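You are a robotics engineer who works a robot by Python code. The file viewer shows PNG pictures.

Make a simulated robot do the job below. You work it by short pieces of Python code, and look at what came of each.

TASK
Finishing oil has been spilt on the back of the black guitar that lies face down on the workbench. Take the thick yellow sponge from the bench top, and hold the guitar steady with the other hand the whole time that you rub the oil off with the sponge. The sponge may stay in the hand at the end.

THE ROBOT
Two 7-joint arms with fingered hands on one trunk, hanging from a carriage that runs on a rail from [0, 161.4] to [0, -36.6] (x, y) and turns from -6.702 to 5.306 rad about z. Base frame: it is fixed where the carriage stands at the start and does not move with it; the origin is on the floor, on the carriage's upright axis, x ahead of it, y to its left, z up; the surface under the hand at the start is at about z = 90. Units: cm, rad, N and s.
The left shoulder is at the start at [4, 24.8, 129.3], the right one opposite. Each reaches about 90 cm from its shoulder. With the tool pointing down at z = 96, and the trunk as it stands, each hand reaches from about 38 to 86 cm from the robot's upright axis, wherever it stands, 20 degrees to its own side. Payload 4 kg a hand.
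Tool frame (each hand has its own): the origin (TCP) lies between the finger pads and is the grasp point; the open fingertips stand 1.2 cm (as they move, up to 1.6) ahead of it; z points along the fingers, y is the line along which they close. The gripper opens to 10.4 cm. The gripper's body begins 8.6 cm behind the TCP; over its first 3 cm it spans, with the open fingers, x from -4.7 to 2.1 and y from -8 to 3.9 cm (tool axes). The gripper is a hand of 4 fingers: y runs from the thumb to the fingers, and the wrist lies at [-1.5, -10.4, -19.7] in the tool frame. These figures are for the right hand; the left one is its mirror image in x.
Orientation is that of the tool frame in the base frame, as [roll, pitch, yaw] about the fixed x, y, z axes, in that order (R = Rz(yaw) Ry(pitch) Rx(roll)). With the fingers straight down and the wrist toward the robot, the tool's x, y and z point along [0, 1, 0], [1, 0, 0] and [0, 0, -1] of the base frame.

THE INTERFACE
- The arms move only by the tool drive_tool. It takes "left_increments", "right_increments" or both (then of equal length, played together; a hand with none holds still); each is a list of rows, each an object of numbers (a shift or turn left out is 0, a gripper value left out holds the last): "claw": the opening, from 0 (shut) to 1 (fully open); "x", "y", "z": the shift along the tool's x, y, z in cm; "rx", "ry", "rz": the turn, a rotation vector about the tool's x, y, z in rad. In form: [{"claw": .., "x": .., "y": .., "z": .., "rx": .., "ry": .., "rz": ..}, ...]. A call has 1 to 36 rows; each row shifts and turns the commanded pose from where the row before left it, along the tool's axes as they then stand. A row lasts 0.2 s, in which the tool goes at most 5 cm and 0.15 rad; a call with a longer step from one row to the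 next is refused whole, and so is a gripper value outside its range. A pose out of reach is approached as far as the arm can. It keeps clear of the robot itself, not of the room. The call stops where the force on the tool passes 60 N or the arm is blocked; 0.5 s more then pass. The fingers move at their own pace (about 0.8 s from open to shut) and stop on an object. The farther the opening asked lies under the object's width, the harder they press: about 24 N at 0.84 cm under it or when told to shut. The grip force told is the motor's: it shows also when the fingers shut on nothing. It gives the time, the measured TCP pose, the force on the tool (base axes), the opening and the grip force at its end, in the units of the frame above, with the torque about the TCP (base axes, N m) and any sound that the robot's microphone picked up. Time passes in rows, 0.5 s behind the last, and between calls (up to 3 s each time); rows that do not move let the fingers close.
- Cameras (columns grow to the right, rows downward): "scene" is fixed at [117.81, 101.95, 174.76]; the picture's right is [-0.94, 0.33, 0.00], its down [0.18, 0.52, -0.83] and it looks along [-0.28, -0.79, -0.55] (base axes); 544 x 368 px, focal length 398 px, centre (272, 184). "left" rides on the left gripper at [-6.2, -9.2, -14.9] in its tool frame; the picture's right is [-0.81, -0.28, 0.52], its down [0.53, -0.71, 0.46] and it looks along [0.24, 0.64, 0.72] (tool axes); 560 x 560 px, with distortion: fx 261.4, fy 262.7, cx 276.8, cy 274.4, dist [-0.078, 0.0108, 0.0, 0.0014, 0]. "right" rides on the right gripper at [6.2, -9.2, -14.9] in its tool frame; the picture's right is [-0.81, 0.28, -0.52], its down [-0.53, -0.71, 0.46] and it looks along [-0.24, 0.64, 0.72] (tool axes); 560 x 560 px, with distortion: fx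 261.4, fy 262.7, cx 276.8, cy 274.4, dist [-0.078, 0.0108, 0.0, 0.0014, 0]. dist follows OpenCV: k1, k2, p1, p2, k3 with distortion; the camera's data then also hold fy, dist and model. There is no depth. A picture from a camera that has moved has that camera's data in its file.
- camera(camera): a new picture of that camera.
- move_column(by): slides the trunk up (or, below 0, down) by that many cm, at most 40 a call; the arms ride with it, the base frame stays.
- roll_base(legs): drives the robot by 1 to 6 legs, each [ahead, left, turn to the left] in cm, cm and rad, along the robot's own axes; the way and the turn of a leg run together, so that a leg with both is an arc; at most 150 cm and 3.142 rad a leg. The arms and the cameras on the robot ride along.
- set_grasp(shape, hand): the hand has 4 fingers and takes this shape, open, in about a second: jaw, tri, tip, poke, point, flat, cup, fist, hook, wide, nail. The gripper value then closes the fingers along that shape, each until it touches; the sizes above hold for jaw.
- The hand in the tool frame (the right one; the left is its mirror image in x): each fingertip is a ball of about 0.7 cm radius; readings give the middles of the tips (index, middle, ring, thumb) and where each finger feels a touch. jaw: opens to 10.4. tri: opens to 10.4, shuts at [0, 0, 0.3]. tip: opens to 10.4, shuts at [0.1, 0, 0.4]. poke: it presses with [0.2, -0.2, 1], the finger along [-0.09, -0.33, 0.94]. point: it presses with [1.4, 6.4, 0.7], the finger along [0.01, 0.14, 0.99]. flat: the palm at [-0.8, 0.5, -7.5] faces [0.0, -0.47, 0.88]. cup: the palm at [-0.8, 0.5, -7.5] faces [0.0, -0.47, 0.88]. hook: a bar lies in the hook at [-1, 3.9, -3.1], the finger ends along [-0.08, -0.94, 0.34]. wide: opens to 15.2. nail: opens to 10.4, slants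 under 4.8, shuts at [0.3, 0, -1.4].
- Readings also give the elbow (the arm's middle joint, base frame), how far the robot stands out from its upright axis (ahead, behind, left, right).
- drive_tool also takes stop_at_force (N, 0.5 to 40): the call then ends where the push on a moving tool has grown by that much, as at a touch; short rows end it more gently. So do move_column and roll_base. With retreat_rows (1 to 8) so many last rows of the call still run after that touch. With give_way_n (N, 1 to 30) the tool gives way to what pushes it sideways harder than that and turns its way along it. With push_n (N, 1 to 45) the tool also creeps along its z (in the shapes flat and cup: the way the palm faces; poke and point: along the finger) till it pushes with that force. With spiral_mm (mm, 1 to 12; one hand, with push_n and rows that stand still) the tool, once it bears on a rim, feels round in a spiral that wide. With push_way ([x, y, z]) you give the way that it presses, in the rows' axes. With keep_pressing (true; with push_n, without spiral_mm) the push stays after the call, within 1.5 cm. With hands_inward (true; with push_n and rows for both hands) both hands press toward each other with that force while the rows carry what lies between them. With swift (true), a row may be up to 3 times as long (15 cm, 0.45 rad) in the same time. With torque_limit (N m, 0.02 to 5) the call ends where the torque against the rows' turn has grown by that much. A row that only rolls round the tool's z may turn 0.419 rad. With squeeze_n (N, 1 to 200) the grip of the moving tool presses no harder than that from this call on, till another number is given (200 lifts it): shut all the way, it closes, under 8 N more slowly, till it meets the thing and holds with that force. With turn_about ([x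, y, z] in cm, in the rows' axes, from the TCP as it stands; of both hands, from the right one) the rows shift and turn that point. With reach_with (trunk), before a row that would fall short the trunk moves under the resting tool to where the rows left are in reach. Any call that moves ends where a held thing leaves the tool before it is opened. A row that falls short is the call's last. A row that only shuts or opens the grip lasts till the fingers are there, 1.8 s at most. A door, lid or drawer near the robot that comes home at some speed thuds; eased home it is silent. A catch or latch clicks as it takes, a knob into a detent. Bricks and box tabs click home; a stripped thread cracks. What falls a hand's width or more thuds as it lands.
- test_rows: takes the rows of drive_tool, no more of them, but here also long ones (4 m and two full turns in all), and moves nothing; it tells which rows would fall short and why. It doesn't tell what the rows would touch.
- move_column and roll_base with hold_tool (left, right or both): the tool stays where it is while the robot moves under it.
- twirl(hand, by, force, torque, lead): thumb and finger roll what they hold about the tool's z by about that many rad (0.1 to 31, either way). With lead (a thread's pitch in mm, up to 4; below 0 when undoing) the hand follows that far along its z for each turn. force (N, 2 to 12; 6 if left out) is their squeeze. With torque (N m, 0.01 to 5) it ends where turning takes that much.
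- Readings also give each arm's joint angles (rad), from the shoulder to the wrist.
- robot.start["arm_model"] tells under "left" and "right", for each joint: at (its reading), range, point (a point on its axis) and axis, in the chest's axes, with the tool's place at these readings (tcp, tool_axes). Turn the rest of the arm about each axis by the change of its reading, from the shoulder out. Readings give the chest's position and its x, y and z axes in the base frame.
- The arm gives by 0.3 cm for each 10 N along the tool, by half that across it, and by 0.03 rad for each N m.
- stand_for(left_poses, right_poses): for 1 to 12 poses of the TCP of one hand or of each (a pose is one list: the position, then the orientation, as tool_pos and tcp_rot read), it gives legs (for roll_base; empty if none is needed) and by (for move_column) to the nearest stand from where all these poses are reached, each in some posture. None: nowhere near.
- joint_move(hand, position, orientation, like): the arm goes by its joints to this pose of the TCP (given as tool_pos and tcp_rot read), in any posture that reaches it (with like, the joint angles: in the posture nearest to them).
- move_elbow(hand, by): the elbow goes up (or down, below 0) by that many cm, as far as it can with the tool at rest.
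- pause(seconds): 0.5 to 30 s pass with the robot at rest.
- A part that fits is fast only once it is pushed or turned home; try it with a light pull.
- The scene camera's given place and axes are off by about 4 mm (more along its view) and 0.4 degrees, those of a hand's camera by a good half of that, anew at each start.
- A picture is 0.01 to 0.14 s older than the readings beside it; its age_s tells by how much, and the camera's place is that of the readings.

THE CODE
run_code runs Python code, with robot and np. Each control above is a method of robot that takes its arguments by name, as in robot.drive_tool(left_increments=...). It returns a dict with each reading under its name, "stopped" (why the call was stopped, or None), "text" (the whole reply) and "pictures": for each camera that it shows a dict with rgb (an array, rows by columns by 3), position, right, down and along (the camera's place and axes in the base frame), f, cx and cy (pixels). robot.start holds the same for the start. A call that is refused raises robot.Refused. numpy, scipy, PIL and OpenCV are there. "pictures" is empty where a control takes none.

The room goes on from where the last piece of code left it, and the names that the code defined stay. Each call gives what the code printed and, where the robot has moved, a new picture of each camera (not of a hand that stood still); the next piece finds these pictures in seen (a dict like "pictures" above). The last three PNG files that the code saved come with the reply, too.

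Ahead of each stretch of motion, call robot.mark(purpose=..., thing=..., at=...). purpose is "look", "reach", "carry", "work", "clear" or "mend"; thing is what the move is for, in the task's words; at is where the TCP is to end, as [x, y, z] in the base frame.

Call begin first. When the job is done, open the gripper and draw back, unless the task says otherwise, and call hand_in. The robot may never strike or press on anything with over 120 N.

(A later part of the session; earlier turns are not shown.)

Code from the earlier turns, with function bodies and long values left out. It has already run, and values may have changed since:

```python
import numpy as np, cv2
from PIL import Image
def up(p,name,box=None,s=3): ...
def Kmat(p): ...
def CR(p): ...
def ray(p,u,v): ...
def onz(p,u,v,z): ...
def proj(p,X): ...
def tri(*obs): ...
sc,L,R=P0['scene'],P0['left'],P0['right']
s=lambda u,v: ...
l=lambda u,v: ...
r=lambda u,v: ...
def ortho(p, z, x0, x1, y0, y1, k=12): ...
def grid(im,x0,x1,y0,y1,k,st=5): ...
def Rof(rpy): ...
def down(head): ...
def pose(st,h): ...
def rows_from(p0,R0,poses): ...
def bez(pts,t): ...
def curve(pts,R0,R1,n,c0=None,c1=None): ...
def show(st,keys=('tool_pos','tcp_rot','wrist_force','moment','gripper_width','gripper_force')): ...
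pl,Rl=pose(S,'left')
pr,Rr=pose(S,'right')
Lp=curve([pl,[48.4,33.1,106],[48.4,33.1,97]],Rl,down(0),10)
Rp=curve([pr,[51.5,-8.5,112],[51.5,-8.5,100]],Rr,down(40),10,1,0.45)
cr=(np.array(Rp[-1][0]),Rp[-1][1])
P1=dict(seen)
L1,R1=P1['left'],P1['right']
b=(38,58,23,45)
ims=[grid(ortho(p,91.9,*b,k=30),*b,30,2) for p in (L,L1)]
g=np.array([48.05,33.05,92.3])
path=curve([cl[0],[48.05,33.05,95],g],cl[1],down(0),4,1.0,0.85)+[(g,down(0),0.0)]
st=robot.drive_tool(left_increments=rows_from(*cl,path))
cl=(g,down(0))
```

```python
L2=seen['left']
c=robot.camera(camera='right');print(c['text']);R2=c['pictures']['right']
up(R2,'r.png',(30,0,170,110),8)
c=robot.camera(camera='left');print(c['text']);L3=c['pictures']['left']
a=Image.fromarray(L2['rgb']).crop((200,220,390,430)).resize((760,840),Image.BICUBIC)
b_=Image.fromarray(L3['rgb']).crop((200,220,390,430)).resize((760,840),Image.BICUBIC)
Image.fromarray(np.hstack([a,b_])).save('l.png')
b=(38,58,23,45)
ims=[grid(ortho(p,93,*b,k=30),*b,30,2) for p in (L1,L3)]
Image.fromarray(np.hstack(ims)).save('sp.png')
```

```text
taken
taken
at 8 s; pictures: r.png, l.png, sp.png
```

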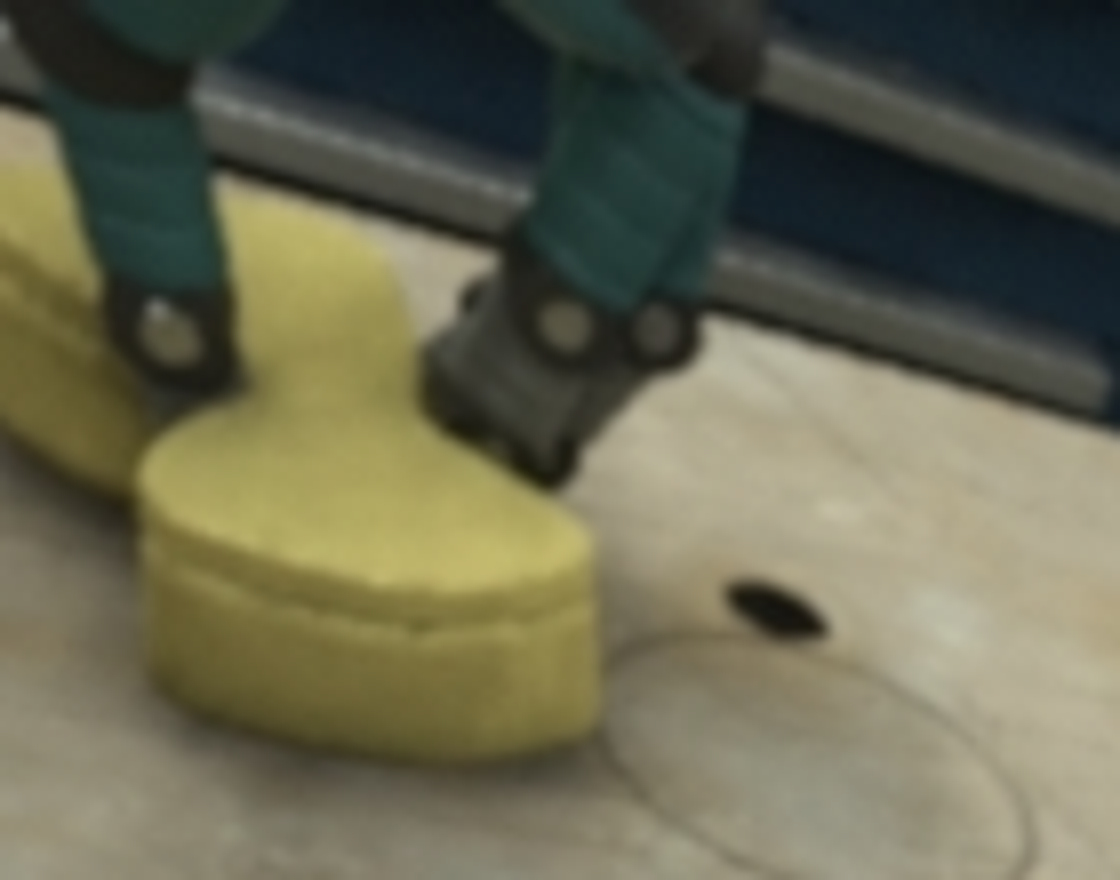

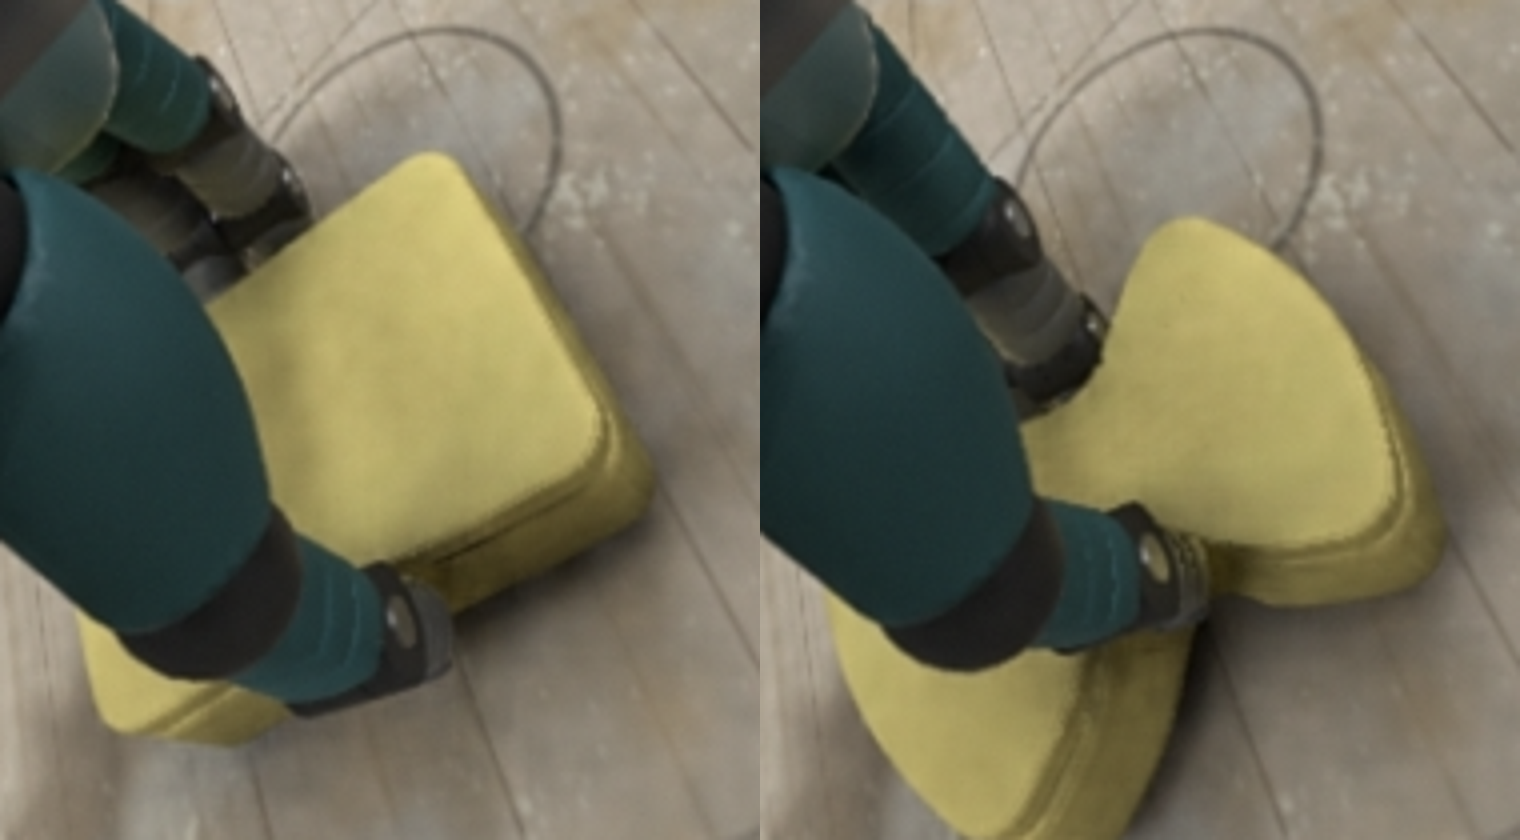

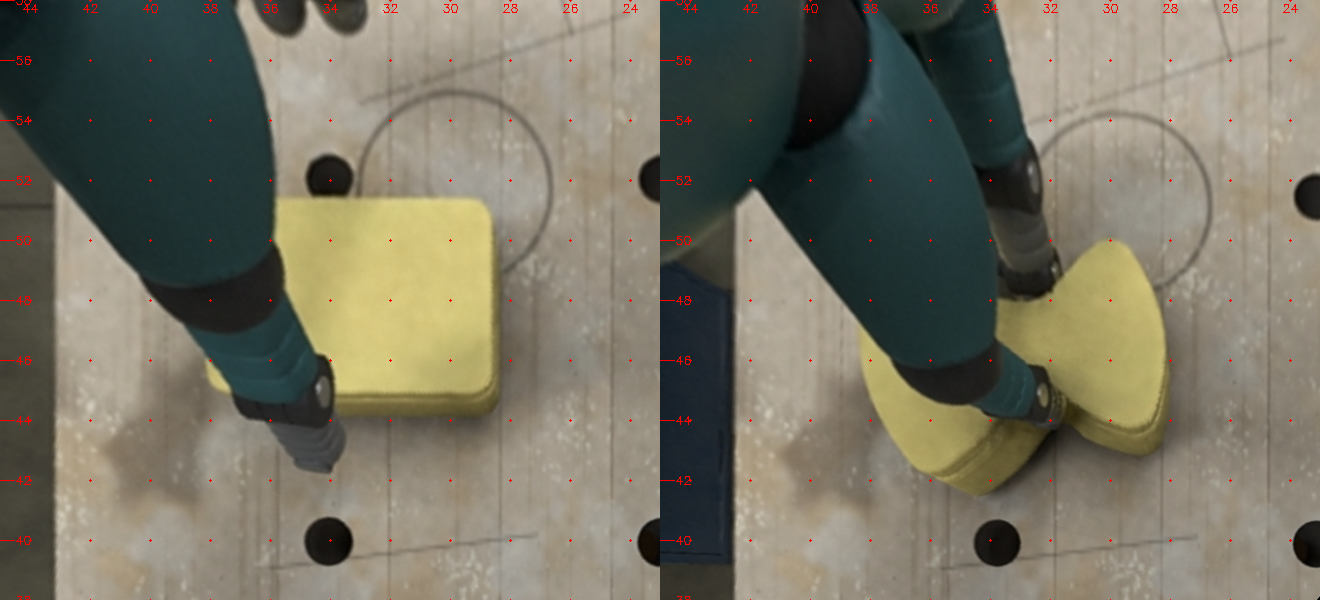

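```python
st=robot.pause(seconds=0.5);print(st['text'])
```

```text
time: 8.5
left_tool_pos: [48.06, 33.14, 92.22]
left_tcp_rot: [-3.14, 0.001, 1.569]
left_wrist_force: [-0.3, 0.1, 2.1]
left_mean force: [-0.67, -0.03, 2.07]
left_moment: [-0.02, 0.06, -0.02]
left_gripper_width: 0.34
left_gripper_force: 23.6
left_shape: jaw
left_fingertips: [[-0.61, -0.06, 0.36], [1.09, -0.18, 0.41], [2.72, 0.26, 0.23], [-0.32, -3.03, 0.27]]
left_joint angles: [-0.08, 0.709, -0.059, 2.098, 0.49, -1.253, 0.396]
left_elbow: [5.26, 45.92, 104.28]
right_tool_pos: [51.6, -8.39, 100.11]
right_tcp_rot: [-3.139, 0.003, 2.268]
right_wrist_force: [0.2, 0.6, -0.5]
right_mean force: [-0.01, -0.02, 0.12]
right_moment: [0.0, 0.01, 0.0]
right_gripper_width: 4.72
right_gripper_force: 0.0
right_shape: jaw
right_fingertips: [[0.62, 2.97, 0.38], [-1.19, 3.11, 0.4], [-2.67, 3.11, -0.04], [-0.03, -3.15, 0.25]]
right_joint angles: [0.935, 0.763, -1.105, 1.967, -2.227, 1.136, -2.744]
right_elbow: [25.14, -45.16, 115.24]
trunk travel left (down, up): [-57.5, 18.8]
robot x, y, heading: [0.06, -0.16, 0.002]
stands out: [58.7, 9.4, 53.8, 52.9]
chest position: [0.03, -0.11, 129.26]
chest axes: [[1.0, 0.0, 0.0], [0.0, 1.0, 0.0001], [0.0, -0.0001, 1.0]]
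at 8 s; pictures: scene, left
```

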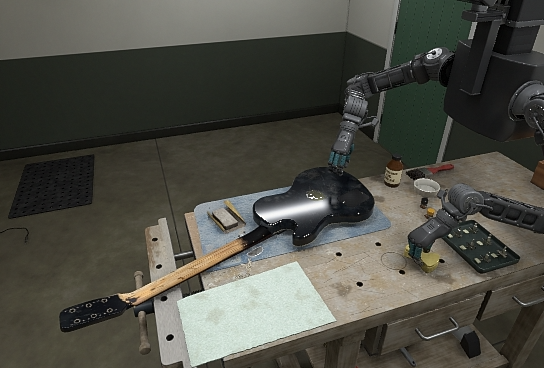

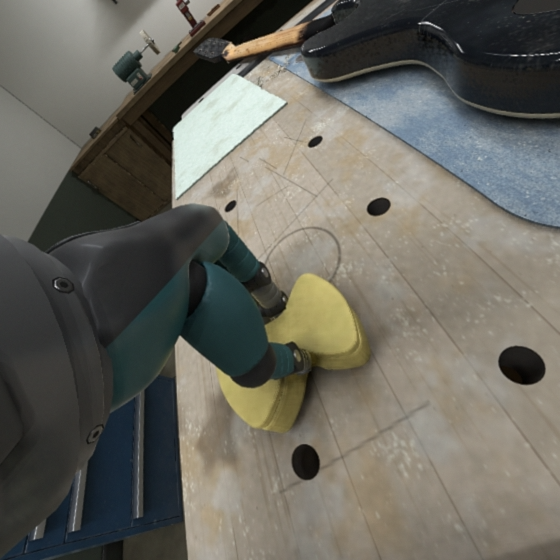

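```python
Rw=down(-50);ty=Rw.apply([0,1,0]);tx=Rw.apply([1,0,0])
oil=np.array([65.0,-2.0,0])
off=0.3*tx-1.7*ty   # sponge middle from the TCP
def tcp_for(a,b,z): return oil+a*tx+b*ty-off+np.array([0,0,z])
end=tcp_for(0,-4.5,101.0)
robot.mark(purpose="carry",thing="thick yellow sponge",at=[float(v) for v in end])
n=15;path=[]
pts=[cl[0],cl[0]+[0,0,16],[56,18,106],end+[0,0,5],end]
for i in range(1,n+1):
    u=i/n;t=0.4*u+0.6*(3*u*u-2*u**3);k=np.clip((t-0.08)/0.85,0,1)
    path.append((bez(pts,t),down(-50*k)))
rend=np.array([51.5,-8.5,97.9])
rp=[(cr[0],cr[1])]*9+curve([cr[0],rend],cr[1],cr[1],6)
print(np.array([p[0] for p in path]).round(1))
st=robot.drive_tool(left_increments=rows_from(*cl,path),right_increments=rows_from(*cr,rp))
print(st['text'])
cl=(end,Rw);cr=(rend,cr[1])
```

```text
[[ 4.810e+01  3.290e+01  9.440e+01]
 [ 4.840e+01  3.250e+01  9.690e+01]
 [ 4.890e+01  3.140e+01  9.940e+01]
 [ 4.990e+01  2.950e+01  1.017e+02]
 [ 5.120e+01  2.670e+01  1.034e+02]
 [ 5.290e+01  2.320e+01  1.046e+02]
 [ 5.470e+01  1.920e+01  1.053e+02]
 [ 5.670e+01  1.490e+01  1.054e+02]
 [ 5.850e+01  1.070e+01  1.053e+02]
 [ 6.010e+01  7.000e+00  1.048e+02]
 [ 6.130e+01  4.000e+00  1.041e+02]
 [ 6.220e+01  1.900e+00  1.033e+02]
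 [ 6.270e+01  6.000e-01  1.025e+02]
 [ 6.290e+01  1.000e-01  1.017e+02]
 [ 6.300e+01 -0.000e+00  1.010e+02]]
time: 11.9
left_tool_pos: [63.0, -0.01, 100.87]
left_tcp_rot: [3.138, -0.001, 0.699]
left_wrist_force: [0.7, -0.3, 0.2]
left_moment: [-0.04, 0.0, 0.01]
left_gripper_width: 0.34
left_gripper_force: 24.1
left_shape: jaw
left_fingertips: [[-0.61, -0.06, 0.36], [1.09, -0.18, 0.41], [2.72, 0.26, 0.23], [-0.32, -3.03, 0.27]]
left_joint angles: [0.871, 0.187, -0.721, 1.361, 0.801, -1.295, -0.176]
left_elbow: [30.22, 28.71, 110.34]
right_tool_pos: [51.69, -8.37, 97.91]
right_tcp_rot: [-3.139, 0.003, 2.268]
right_wrist_force: [-0.6, 0.3, -0.6]
right_moment: [0.05, -0.03, 0.01]
right_gripper_width: 4.72
right_gripper_force: 0.1
right_shape: jaw
right_fingertips: [[0.62, 2.97, 0.38], [-1.19, 3.11, 0.4], [-2.67, 3.11, -0.04], [-0.03, -3.15, 0.25]]
right_joint angles: [0.906, 0.763, -1.126, 1.951, -2.26, 1.094, -2.745]
right_elbow: [24.72, -45.39, 114.71]
left joints allow a turn about the tool's z of: [1.047, -2.269]
right joints allow a turn about the tool's z of: [1.396, -0.175]
trunk travel left (down, up): [-57.5, 18.8]
robot x, y, heading: [0.06, -0.16, 0.002]
stands out: [68.7, 9.4, 36.8, 52.9]
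chest position: [0.03, -0.12, 129.25]
chest axes: [[1.0, 0.0, 0.0], [0.0, 1.0, 0.0], [0.0, 0.0, 1.0]]
at 12 s; pictures: scene, right, left
```

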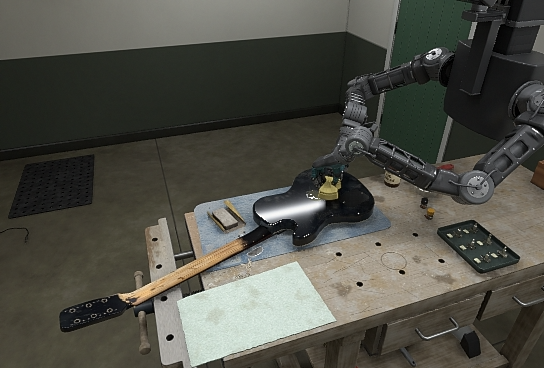

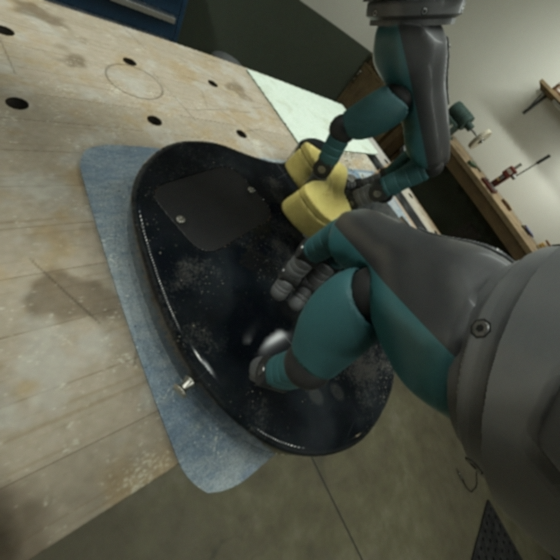

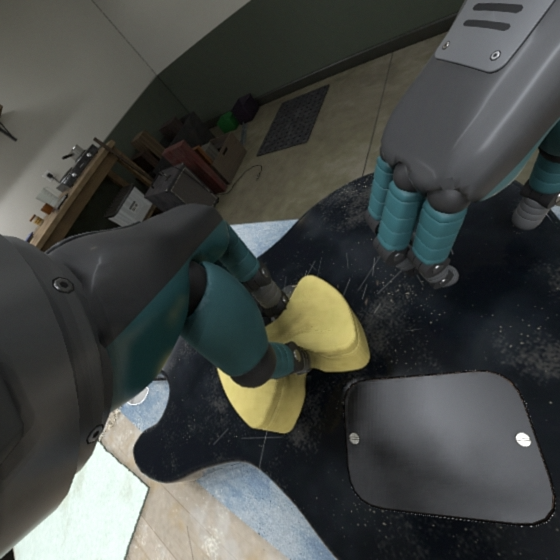

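```python
P3=dict(seen)
robot.mark(purpose="work",thing="black guitar (hold it steady)",at=[51.6,-8.4,96.8])
st=robot.drive_tool(right_increments=[dict(z=0.3),dict(z=0.2)]+[dict(z=0)]*7,push_n=14,keep_pressing=True)
print(st['text'])
```

```text
time: 14.2
left_tool_pos: [63.11, -0.02, 100.84]
left_tcp_rot: [3.136, -0.002, 0.702]
left_wrist_force: [0.5, -1.2, 0.4]
left_mean force: [0.08, -0.25, -0.07]
left_moment: [0.0, 0.0, 0.01]
left_gripper_width: 0.34
left_gripper_force: 23.9
left_shape: jaw
left_fingertips: [[-0.61, -0.06, 0.36], [1.09, -0.18, 0.41], [2.72, 0.26, 0.23], [-0.32, -3.03, 0.27]]
left_joint angles: [0.871, 0.187, -0.719, 1.361, 0.799, -1.295, -0.175]
left_elbow: [30.22, 28.71, 110.34]
right_tool_pos: [51.71, -8.44, 96.6]
right_tcp_rot: [3.132, -0.004, 2.272]
right_wrist_force: [-2.2, -1.9, 14.7]
right_mean force: [-2.27, -1.86, 13.92]
right_still pressing with: 14
right_moment: [0.19, -0.13, 0.04]
right_gripper_width: 4.59
right_gripper_force: 0.0
right_shape: jaw
right_fingertips: [[0.62, 2.93, 0.39], [-1.19, 3.11, 0.4], [-2.67, 3.11, -0.04], [-0.02, -3.15, 0.27]]
right_touch: [[1.05, 3.05, 1.18], [-0.95, 2.92, 1.08], -, [0.4, -3.41, 1.2]]
right_joint angles: [0.883, 0.764, -1.133, 1.937, -2.276, 1.052, -2.751]
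right_elbow: [24.56, -45.39, 114.28]
right joints allow a turn about the tool's z of: [1.92, -0.175]
trunk travel left (down, up): [-57.5, 18.8]
robot x, y, heading: [0.06, -0.16, 0.002]
stands out: [68.7, 9.4, 36.7, 53.0]
chest position: [0.06, -0.16, 129.25]
chest axes: [[1.0, 0.0, 0.0004], [0.0, 1.0, -0.0004], [-0.0004, 0.0004, 1.0]]
at 14 s; pictures: scene, right
```

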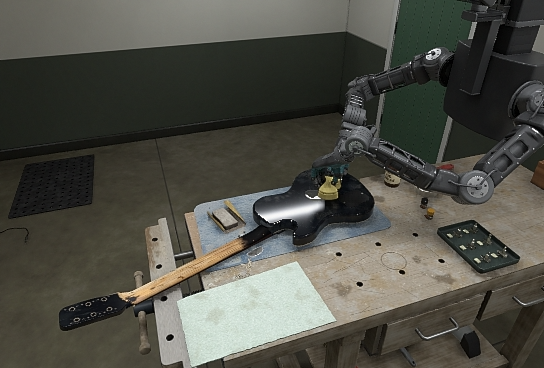

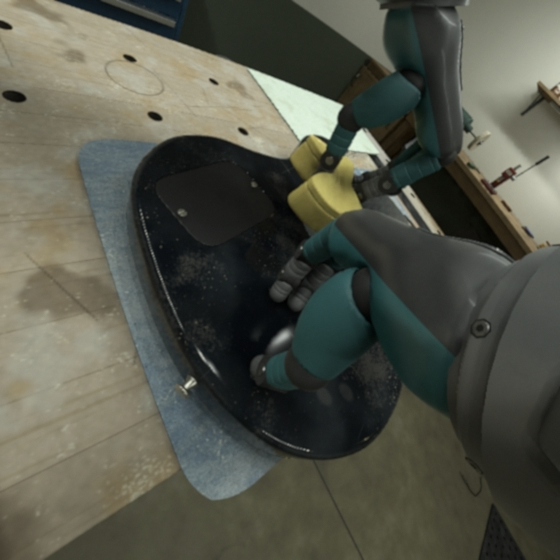

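```python
robot.mark(purpose="work",thing="sponge on the oil on the guitar's back",at=[63.0,0.0,97.6])
st=robot.drive_tool(left_increments=[dict(z=1.2),dict(z=0.8),dict(z=0.3)]+[dict(z=0)]*4,push_n=6)
print(st['text'])
```

```text
time: 16.1
left_tool_pos: [63.22, -0.17, 97.72]
left_tcp_rot: [3.137, -0.004, 0.7]
left_wrist_force: [-0.5, -0.7, 3.3]
left_mean force: [0.06, 0.14, 3.8]
left_moment: [0.03, 0.06, 0.02]
left_gripper_width: 0.34
left_gripper_force: 23.9
left_shape: jaw
left_fingertips: [[-0.61, -0.06, 0.36], [1.09, -0.18, 0.41], [2.8, 0.31, 0.19], [-0.46, -3.01, 0.2]]
left_joint angles: [0.833, 0.185, -0.733, 1.332, 0.785, -1.236, -0.199]
left_elbow: [29.48, 28.82, 109.31]
right_tool_pos: [51.83, -8.31, 96.69]
right_tcp_rot: [3.13, -0.001, 2.271]
right_wrist_force: [0.8, 0.2, 11.9]
right_mean force: [-0.2, -0.6, 12.43]
right_still pressing with: 14
right_moment: [0.18, -0.09, -0.03]
right_gripper_width: 4.41
right_gripper_force: 2.1
right_shape: jaw
right_fingertips: [[0.58, 3.18, 0.27], [-1.12, 2.77, 0.3], [-2.67, 3.11, -0.04], [0.09, -2.5, 0.28]]
right_touch: [[1.08, 3.22, 1.12], [-0.79, 2.72, 1.12], -, [0.38, -2.78, 1.08]]
right_joint angles: [0.883, 0.763, -1.134, 1.934, -2.279, 1.051, -2.749]
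right_elbow: [24.39, -45.45, 114.11]
left joints allow a turn about the tool's z of: [1.047, -2.269]
trunk travel left (down, up): [-57.5, 18.8]
robot x, y, heading: [0.06, -0.16, 0.002]
stands out: [68.7, 9.4, 36.7, 52.9]
chest position: [0.09, 0.02, 129.25]
chest axes: [[1.0, 0.0001, 0.0011], [-0.0001, 1.0, 0.0], [-0.0011, 0.0, 1.0]]
at 16 s; pictures: scene, left
```

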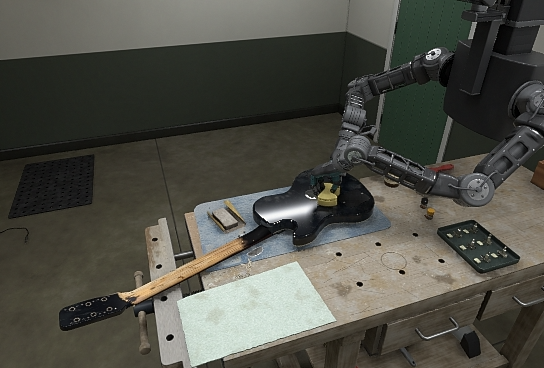

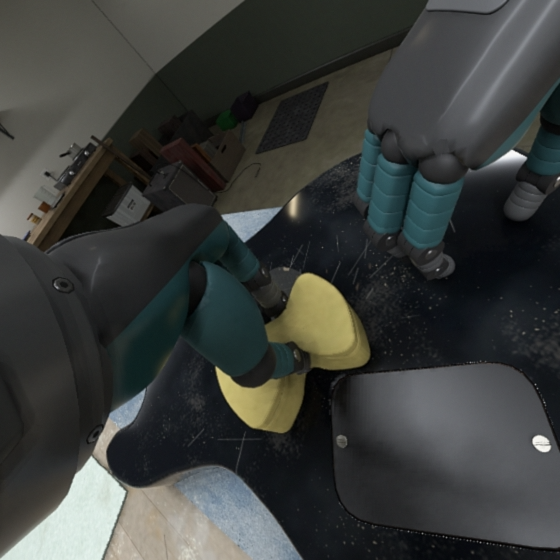

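```python
def rub_rows(ab0,pts):
    out=[];a0,b0=ab0
    for a,b in pts:
        out.append(dict(x=float(a-a0),y=float(b-b0)));a0,b0=a,b
    return out
ab=(0,-4.4)
pts=[]
for i in range(1,22):
    ph=np.pi*i/7
    amp=4.9 if i<=14 else 5.3
    pts.append((0.8*np.sin(ph),-4.4+amp*(1-np.cos(ph))))
print(np.round(pts,1).tolist())
robot.mark(purpose="work",thing="oil on the guitar's back (rub it off with the sponge)",at=[float(v) for v in tcp_for(*pts[-1],97.6)])
st=robot.drive_tool(left_increments=rub_rows(ab,pts),push_n=6)
ab=pts[-1]
print(st['text'])
```

```text
[[0.3, -3.9], [0.6, -2.6], [0.8, -0.6], [0.8, 1.6], [0.6, 3.6], [0.3, 4.9], [0.0, 5.4], [-0.3, 4.9], [-0.6, 3.6], [-0.8, 1.6], [-0.8, -0.6], [-0.6, -2.6], [-0.3, -3.9], [-0.0, -4.4], [0.3, -3.9], [0.6, -2.4], [0.8, -0.3], [0.8, 2.1], [0.6, 4.2], [0.3, 5.7], [0.0, 6.2]]
time: 20.9
left_tool_pos: [70.04, -8.06, 97.45]
left_tcp_rot: [-3.14, -0.002, 0.702]
left_wrist_force: [-1.5, 3.6, 5.9]
left_moment: [0.13, 0.14, -0.02]
left_gripper_width: 0.36
left_gripper_force: 23.9
left_shape: jaw
left_fingertips: [[-0.64, 0.15, 0.3], [1.09, -0.18, 0.41], [2.84, 0.18, 0.09], [-0.61, -2.85, 0.33]]
left_joint angles: [1.105, -0.155, -0.728, 0.648, 0.794, -1.038, -0.375]
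left_elbow: [33.24, 17.86, 116.9]
right_tool_pos: [51.9, -8.17, 96.59]
right_tcp_rot: [3.13, -0.003, 2.271]
right_wrist_force: [2.1, 1.6, 14.3]
right_still pressing with: 14
right_moment: [0.14, 0.0, -0.01]
right_gripper_width: 4.25
right_gripper_force: 0.7
right_shape: jaw
right_fingertips: [[0.62, 2.94, 0.32], [-1.12, 2.96, 0.4], [-2.67, 3.11, -0.04], [0.13, -2.62, 0.36]]
right_touch: [[1.02, 3.14, 1.24], -, -, [0.39, -2.94, 1.14]]
right_joint angles: [0.885, 0.761, -1.134, 1.93, -2.276, 1.052, -2.751]
right_elbow: [24.33, -45.11, 114.3]
left joints allow a turn about the tool's z of: [0.175, -1.222]
trunk travel left (down, up): [-57.5, 18.8]
robot x, y, heading: [0.06, -0.16, 0.002]
stands out: [75.7, 9.4, 31.3, 52.8]
chest position: [0.1, 0.05, 129.24]
chest axes: [[1.0, 0.0, 0.0013], [0.0, 1.0, 0.0004], [-0.0013, -0.0004, 1.0]]
at 21 s; pictures: scene, left
```

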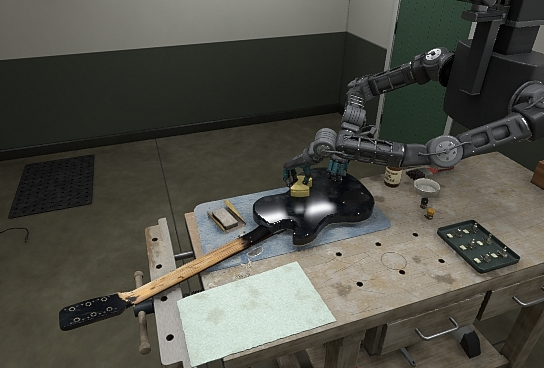

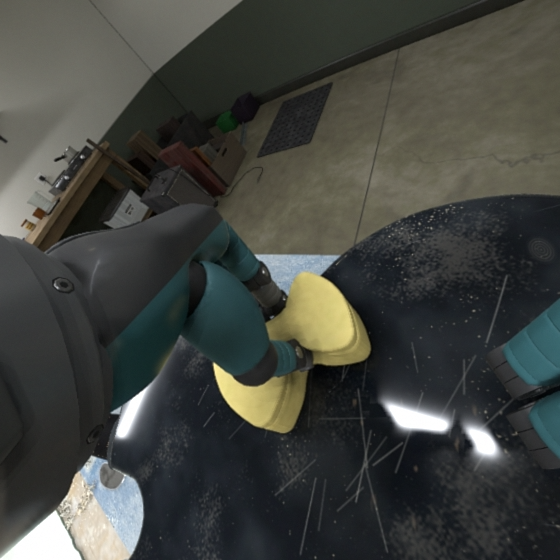

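```python
P4=dict(seen)
def avg(cam,n=6):
    ps=[robot.camera(camera=cam)['pictures'][cam] for _ in range(n)]
    p=dict(ps[-1]);p['rgb']=np.mean([q['rgb'] for q in ps],0).round().astype(np.uint8);return p
L4=avg('left');S4=avg('scene');R4=avg('right',2)
def gam(im,g=0.55): return (255*(im/255.)**g).astype(np.uint8)
b=(54,78,-14,10)
ims=[grid(gam(ortho(p,95.6,*b,k=21)),*b,21,2) for p in (R,L,L4)]
Image.fromarray(np.hstack(ims)).save('g.png')
im=L4['rgb'].copy()
cir=proj(L4,[[65+3.6*np.cos(t),-2+3.6*np.sin(t),95.6] for t in np.linspace(0,6.28,16)])
im=cv2.resize(gam(im[260:560,160:480]),None,fx=3.5,fy=3.5,interpolation=cv2.INTER_CUBIC)
for u,v in cir: cv2.circle(im,(int((u-160)*3.5),int((v-260)*3.5)),2,(255,0,0),-1)
Image.fromarray(im).save('l.png')
a=[np.array(Image.fromarray(p['rgb']).crop((245,155,385,255)).resize((770,550),Image.BICUBIC)) for p in (sc,S4)]
Image.fromarray(np.hstack(a)).save('s.png')
```

```text
at 21 s; pictures: g.png, l.png, s.png
```

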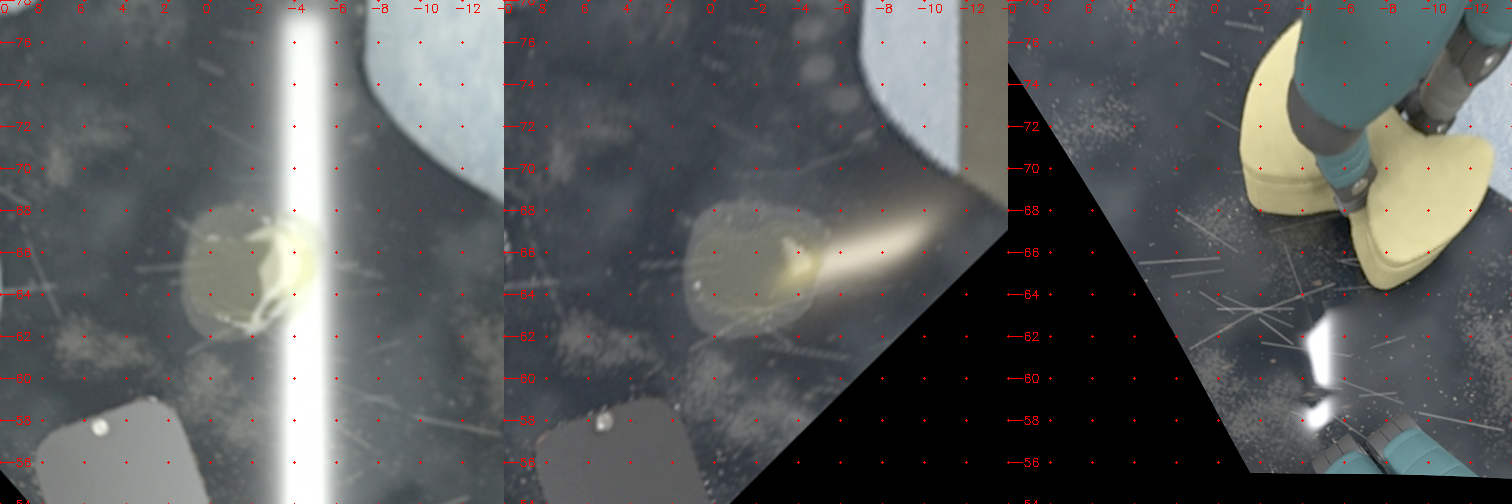

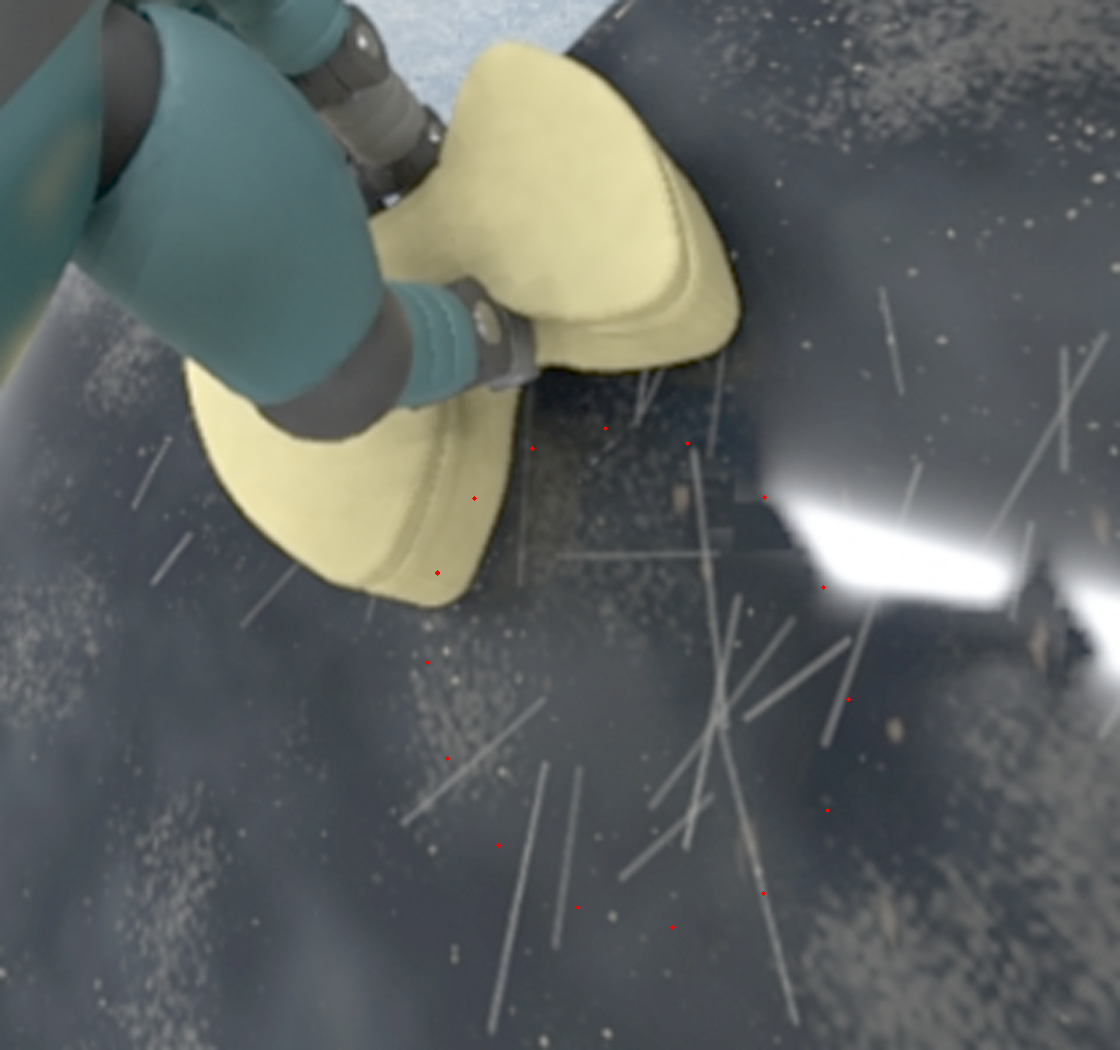

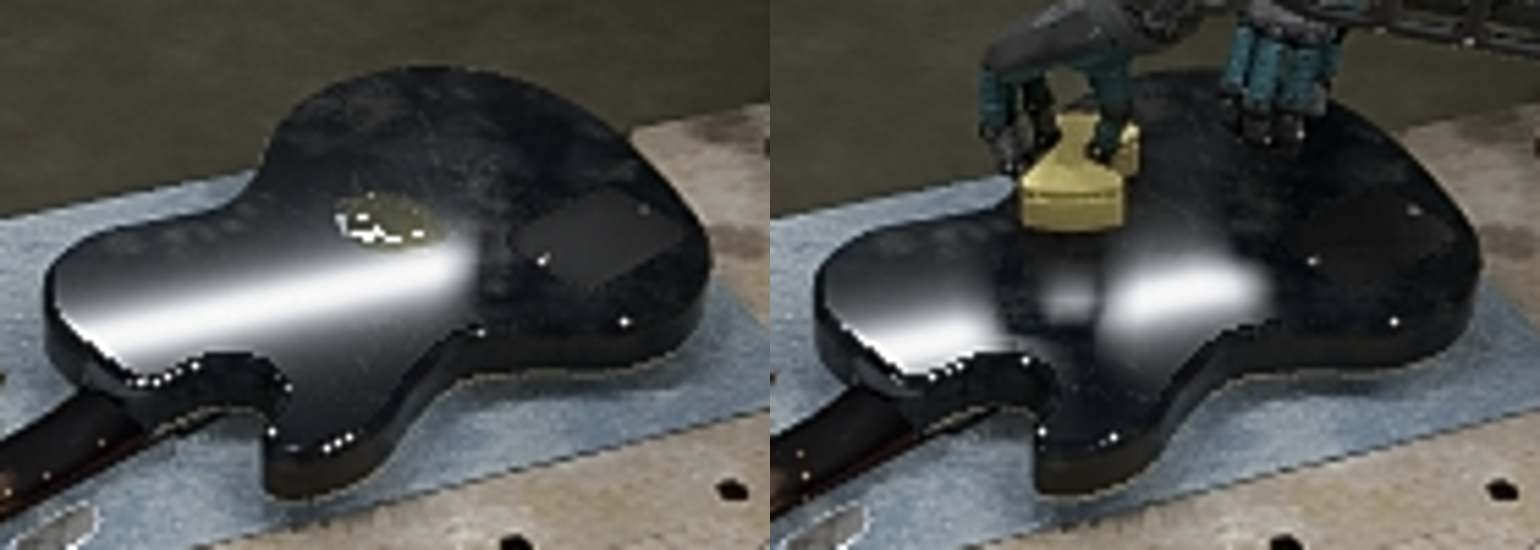

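```python
def chroma(p,b,k=21,sig=3):
    o=ortho(p,95.6,*b,k=k).astype(np.float32)
    o=cv2.GaussianBlur(o,(0,0),sig)
    c=(o[...,0]+o[...,1])/2-o[...,2]
    return c,o
out=[]
for p in (L,L4,S4):
    c,o=chroma(p,b)
    v=np.clip((c+10)/16*255,0,255).astype(np.uint8)
    out.append(grid(cv2.applyColorMap(v,cv2.COLORMAP_VIRIDIS)[...,::-1],*b,21,2))
Image.fromarray(np.hstack(out)).save('c.png')
im=L4['rgb'][300:560,200:460].astype(np.float32)
im=cv2.GaussianBlur(im,(0,0),0.8);m=im.mean(2,keepdims=True)
im=np.clip((m+(im-m)*3)*3.5,0,255).astype(np.uint8)
Image.fromarray(cv2.resize(im,None,fx=4,fy=4,interpolation=cv2.INTER_CUBIC)).save('l.png')
```

```text
at 21 s; pictures: c.png, l.png
```

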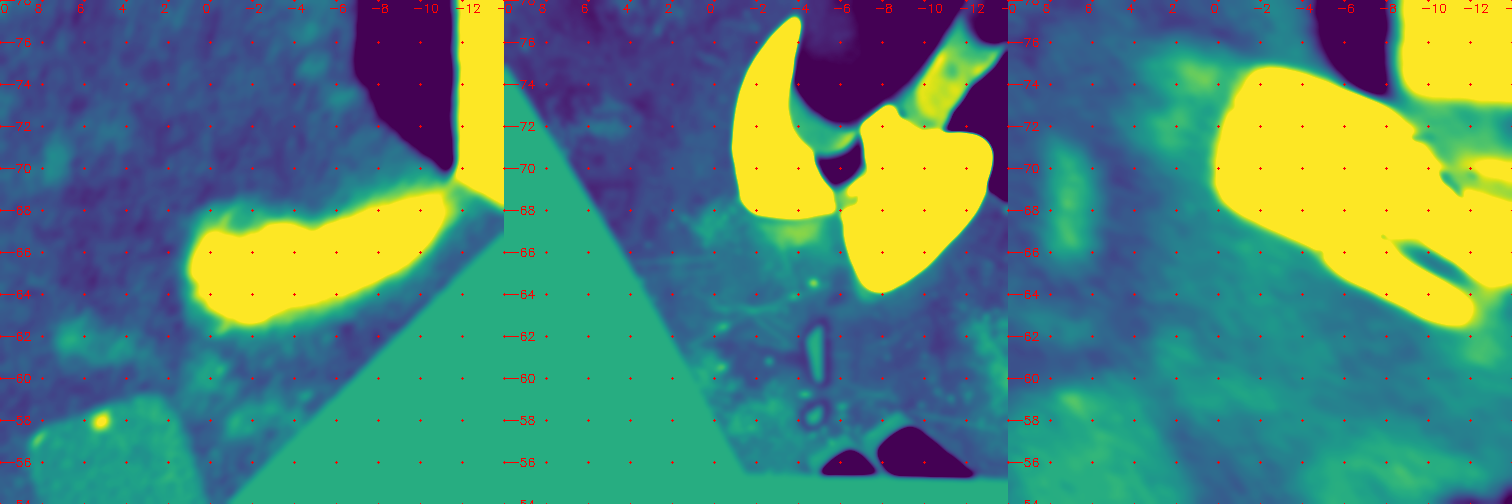

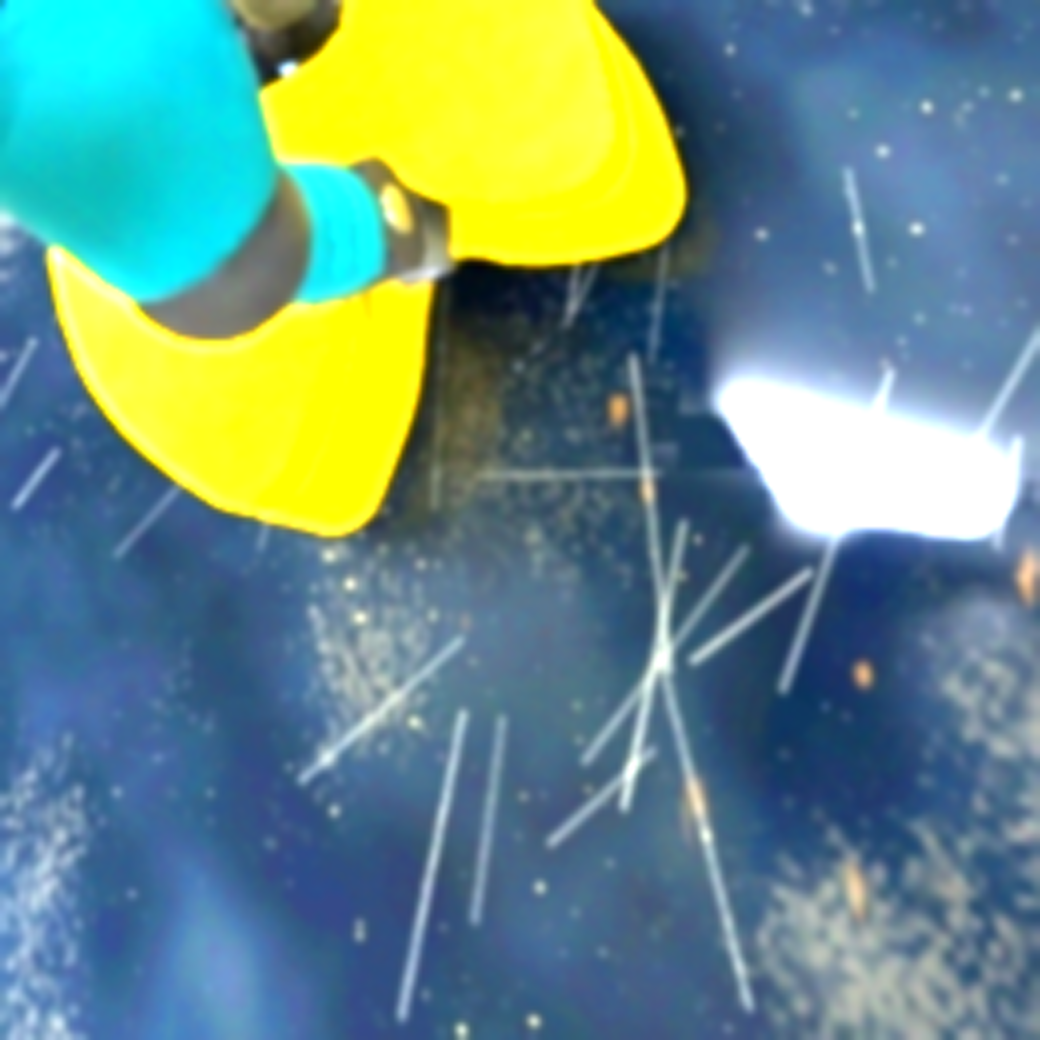

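```python
pts=[]
for i in range(1,29):
    ph=np.pi*i/7
    hi=6.2 if (i<=7 or i>21) else 4.8
    lo=-4.0
    pts.append(((1.6 if i<=14 else 1.0)*np.sin(ph),lo+(hi-lo)*(1+np.cos(ph))/2))
print(np.round(pts,1).tolist())
robot.mark(purpose="work",thing="oil on the guitar's back (rub it off with the sponge)",at=[float(v) for v in tcp_for(*pts[-1],97.5)])
st=robot.drive_tool(left_increments=rub_rows(ab,pts),push_n=6.5)
ab=pts[-1]
print(st['text'])
L5=avg('left')
out=[]
for p in (L4,L5):
    c,o=chroma(p,b)
    v=np.clip((c+10)/16*255,0,255).astype(np.uint8)
    out.append(grid(cv2.applyColorMap(v,cv2.COLORMAP_VIRIDIS)[...,::-1],*b,21,2))
Image.fromarray(np.hstack(out)).save('c.png')
def enh(p):
    im=p['rgb'][300:560,200:460].astype(np.float32)
    im=cv2.GaussianBlur(im,(0,0),0.8);m=im.mean(2,keepdims=True)
    im=np.clip((m+(im-m)*3)*3.5,0,255).astype(np.uint8)
    return cv2.resize(im,None,fx=3,fy=3,interpolation=cv2.INTER_CUBIC)
Image.fromarray(np.hstack([enh(L4),enh(L5)])).save('l.png')
```

```text
[[0.7, 5.7], [1.3, 4.3], [1.6, 2.2], [1.6, -0.0], [1.3, -2.1], [0.7, -3.5], [0.0, -4.0], [-0.7, -3.6], [-1.3, -2.3], [-1.6, -0.6], [-1.6, 1.4], [-1.3, 3.1], [-0.7, 4.4], [-0.0, 4.8], [0.4, 4.4], [0.8, 3.1], [1.0, 1.4], [1.0, -0.6], [0.8, -2.3], [0.4, -3.6], [0.0, -4.0], [-0.4, -3.5], [-0.8, -2.1], [-1.0, -0.0], [-1.0, 2.2], [-0.8, 4.3], [-0.4, 5.7], [-0.0, 6.2]]
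time: 26.9
left_tool_pos: [69.87, -8.21, 97.41]
left_tcp_rot: [-3.136, 0.0, 0.7]
left_wrist_force: [-4.1, 2.5, 7.6]
left_moment: [0.16, 0.16, 0.03]
left_gripper_width: 0.38
left_gripper_force: 24.3
left_shape: jaw
left_fingertips: [[-0.64, 0.15, 0.3], [1.09, -0.18, 0.41], [2.84, 0.18, 0.09], [-0.68, -2.82, 0.24]]
left_joint angles: [1.096, -0.164, -0.703, 0.649, 0.771, -1.047, -0.379]
left_elbow: [33.44, 17.5, 116.98]
right_tool_pos: [51.89, -8.3, 96.59]
right_tcp_rot: [3.131, -0.001, 2.271]
right_wrist_force: [2.0, 0.6, 14.0]
right_still pressing with: 14
right_moment: [0.05, 0.03, 0.0]
right_gripper_width: 4.37
right_gripper_force: 0.6
right_shape: jaw
right_fingertips: [[0.62, 2.94, 0.32], [-1.12, 2.96, 0.4], [-2.67, 3.11, -0.04], [0.05, -2.68, 0.3]]
right_touch: [[1.02, 3.18, 1.16], [-0.73, 2.89, 1.23], -, [0.48, -2.96, 1.21]]
right_joint angles: [0.885, 0.759, -1.134, 1.93, -2.276, 1.052, -2.751]
right_elbow: [24.57, -45.11, 114.32]
left joints allow a turn about the tool's z of: [0.175, -1.222]
trunk travel left (down, up): [-57.5, 18.8]
robot x, y, heading: [0.06, -0.16, 0.002]
stands out: [75.5, 9.4, 31.3, 52.8]
chest position: [0.08, 0.04, 129.24]
chest axes: [[1.0, 0.0, 0.001], [0.0, 1.0, 0.0002], [-0.001, -0.0002, 1.0]]
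at 27 s; pictures: scene, c.png, l.png
```

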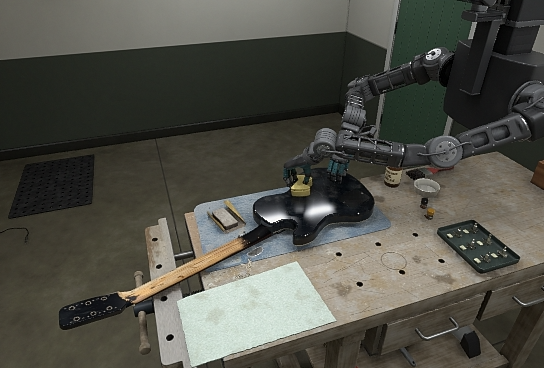

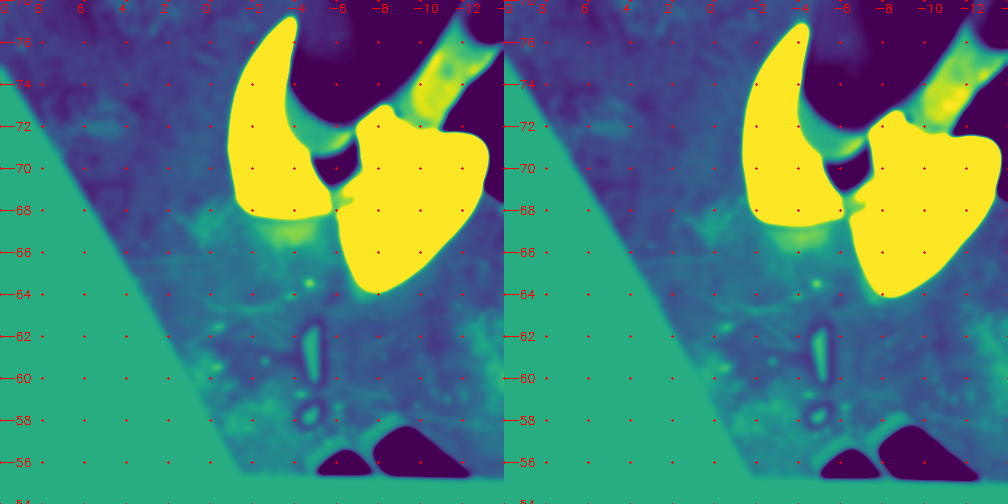

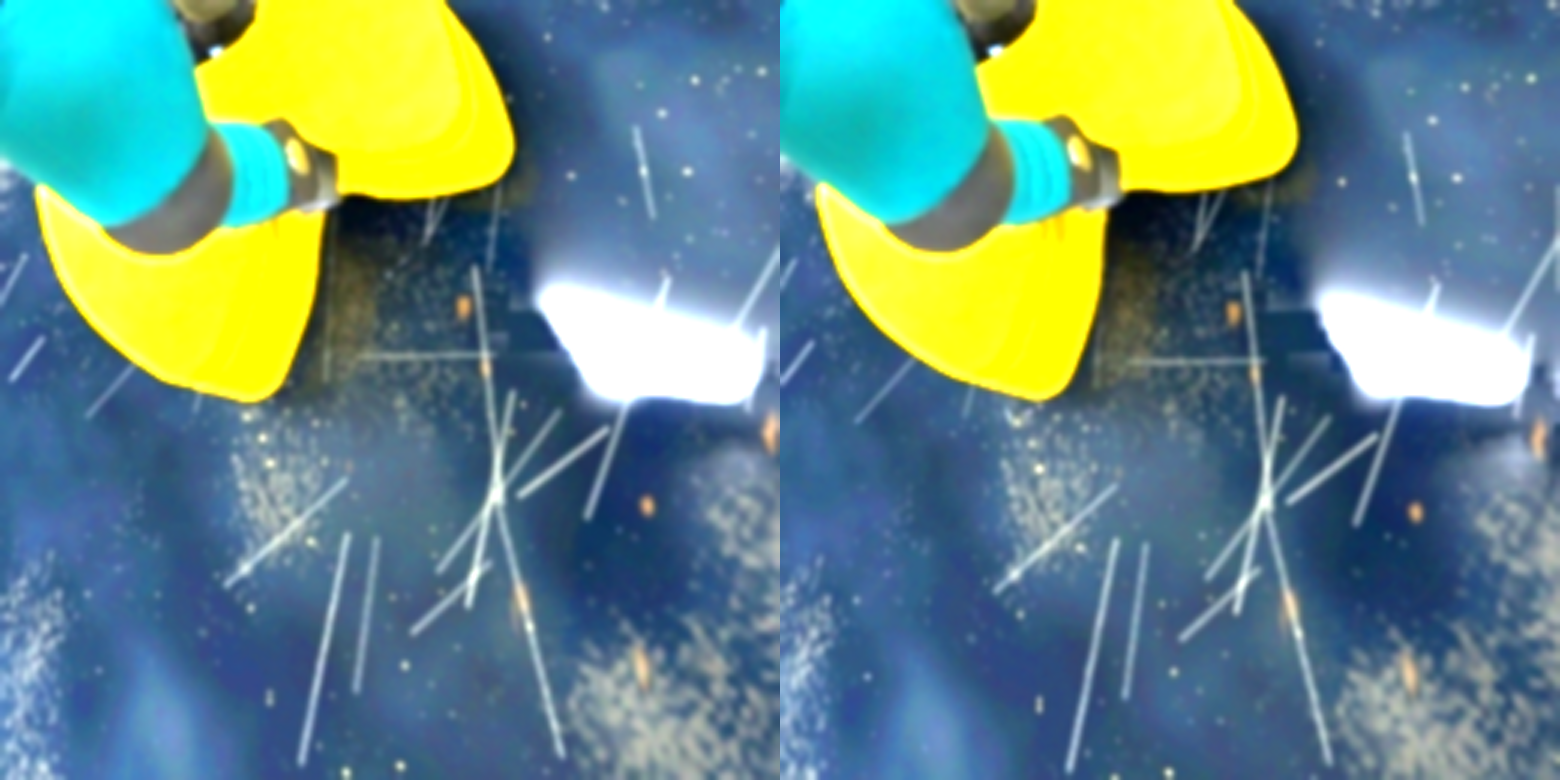

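```python
c4,o4=chroma(L4,b);c5,o5=chroma(L5,b)
k=21
xs=np.arange(b[1],b[0],-1/k);ys=np.arange(b[3],b[2],-1/k);Y,X=np.meshgrid(ys,xs)
def at(o,x,y,rad=0.6):
    m=(X-x)**2+(Y-y)**2<rad**2;return o[m].mean(0).round(1)
for x,y in [(65,-2),(64.5,-1),(64.8,0),(63,-2),(62.3,-2),(63,-3.3),(66.3,-0.8),(61,-3.3),(67.5,2.3),(70,1),(62,-8),(66.8,2)]:
    print((x,y),at(o4,x,y),at(c4,x,y),'|',at(o5,x,y),at(c5,x,y))
d=o4-o5
v=np.clip((d[...,0]+d[...,1])/2*25+128,0,255).astype(np.uint8)
v2=np.clip((c4-c5)*50+128,0,255).astype(np.uint8)
Image.fromarray(np.hstack([grid(cv2.applyColorMap(q,cv2.COLORMAP_VIRIDIS)[...,::-1],*b,21,2) for q in (v,v2)])).save('c.png')
```

```text
(65, -2) [30.3 33.1 35.2] -3.5 | [29.6 32.4 35. ] -4.0
(64.5, -1) [29.2 32.4 34.5] -3.7 | [28.1 31.5 33.8] -4.0
(64.8, 0) [29.  32.2 34.8] -4.2 | [28.1 31.3 34.4] -4.7
(63, -2) [33.8 36.6 38.3] -3.1 | [32.9 35.8 37.9] -3.6
(62.3, -2) [21.  23.9 26.6] -4.2 | [18.8 22.  25.1] -4.7
(63, -3.3) [23.  25.6 27.7] -3.4 | [23.5 26.1 28.3] -3.5
(66.3, -0.8) [37.6 40.4 42.4] -3.4 | [37.1 39.9 42.1] -3.6
(61, -3.3) [18.  20.7 25. ] -5.6 | [17.6 20.  23.9] -5.1
(67.5, 2.3) [24.2 27.2 31.5] -5.8 | [21.7 24.7 29.3] -6.1
(70, 1) [20.8 24.4 27.9] -5.3 | [19.9 23.5 27. ] -5.3
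(62, -8) [31.7 35.5 39.2] -5.6 | [29.5 33.1 36.6] -5.4
(66.8, 2) [24.  27.4 31.2] -5.5 | [22.  25.3 29.3] -5.7
at 27 s; pictures: c.png
```

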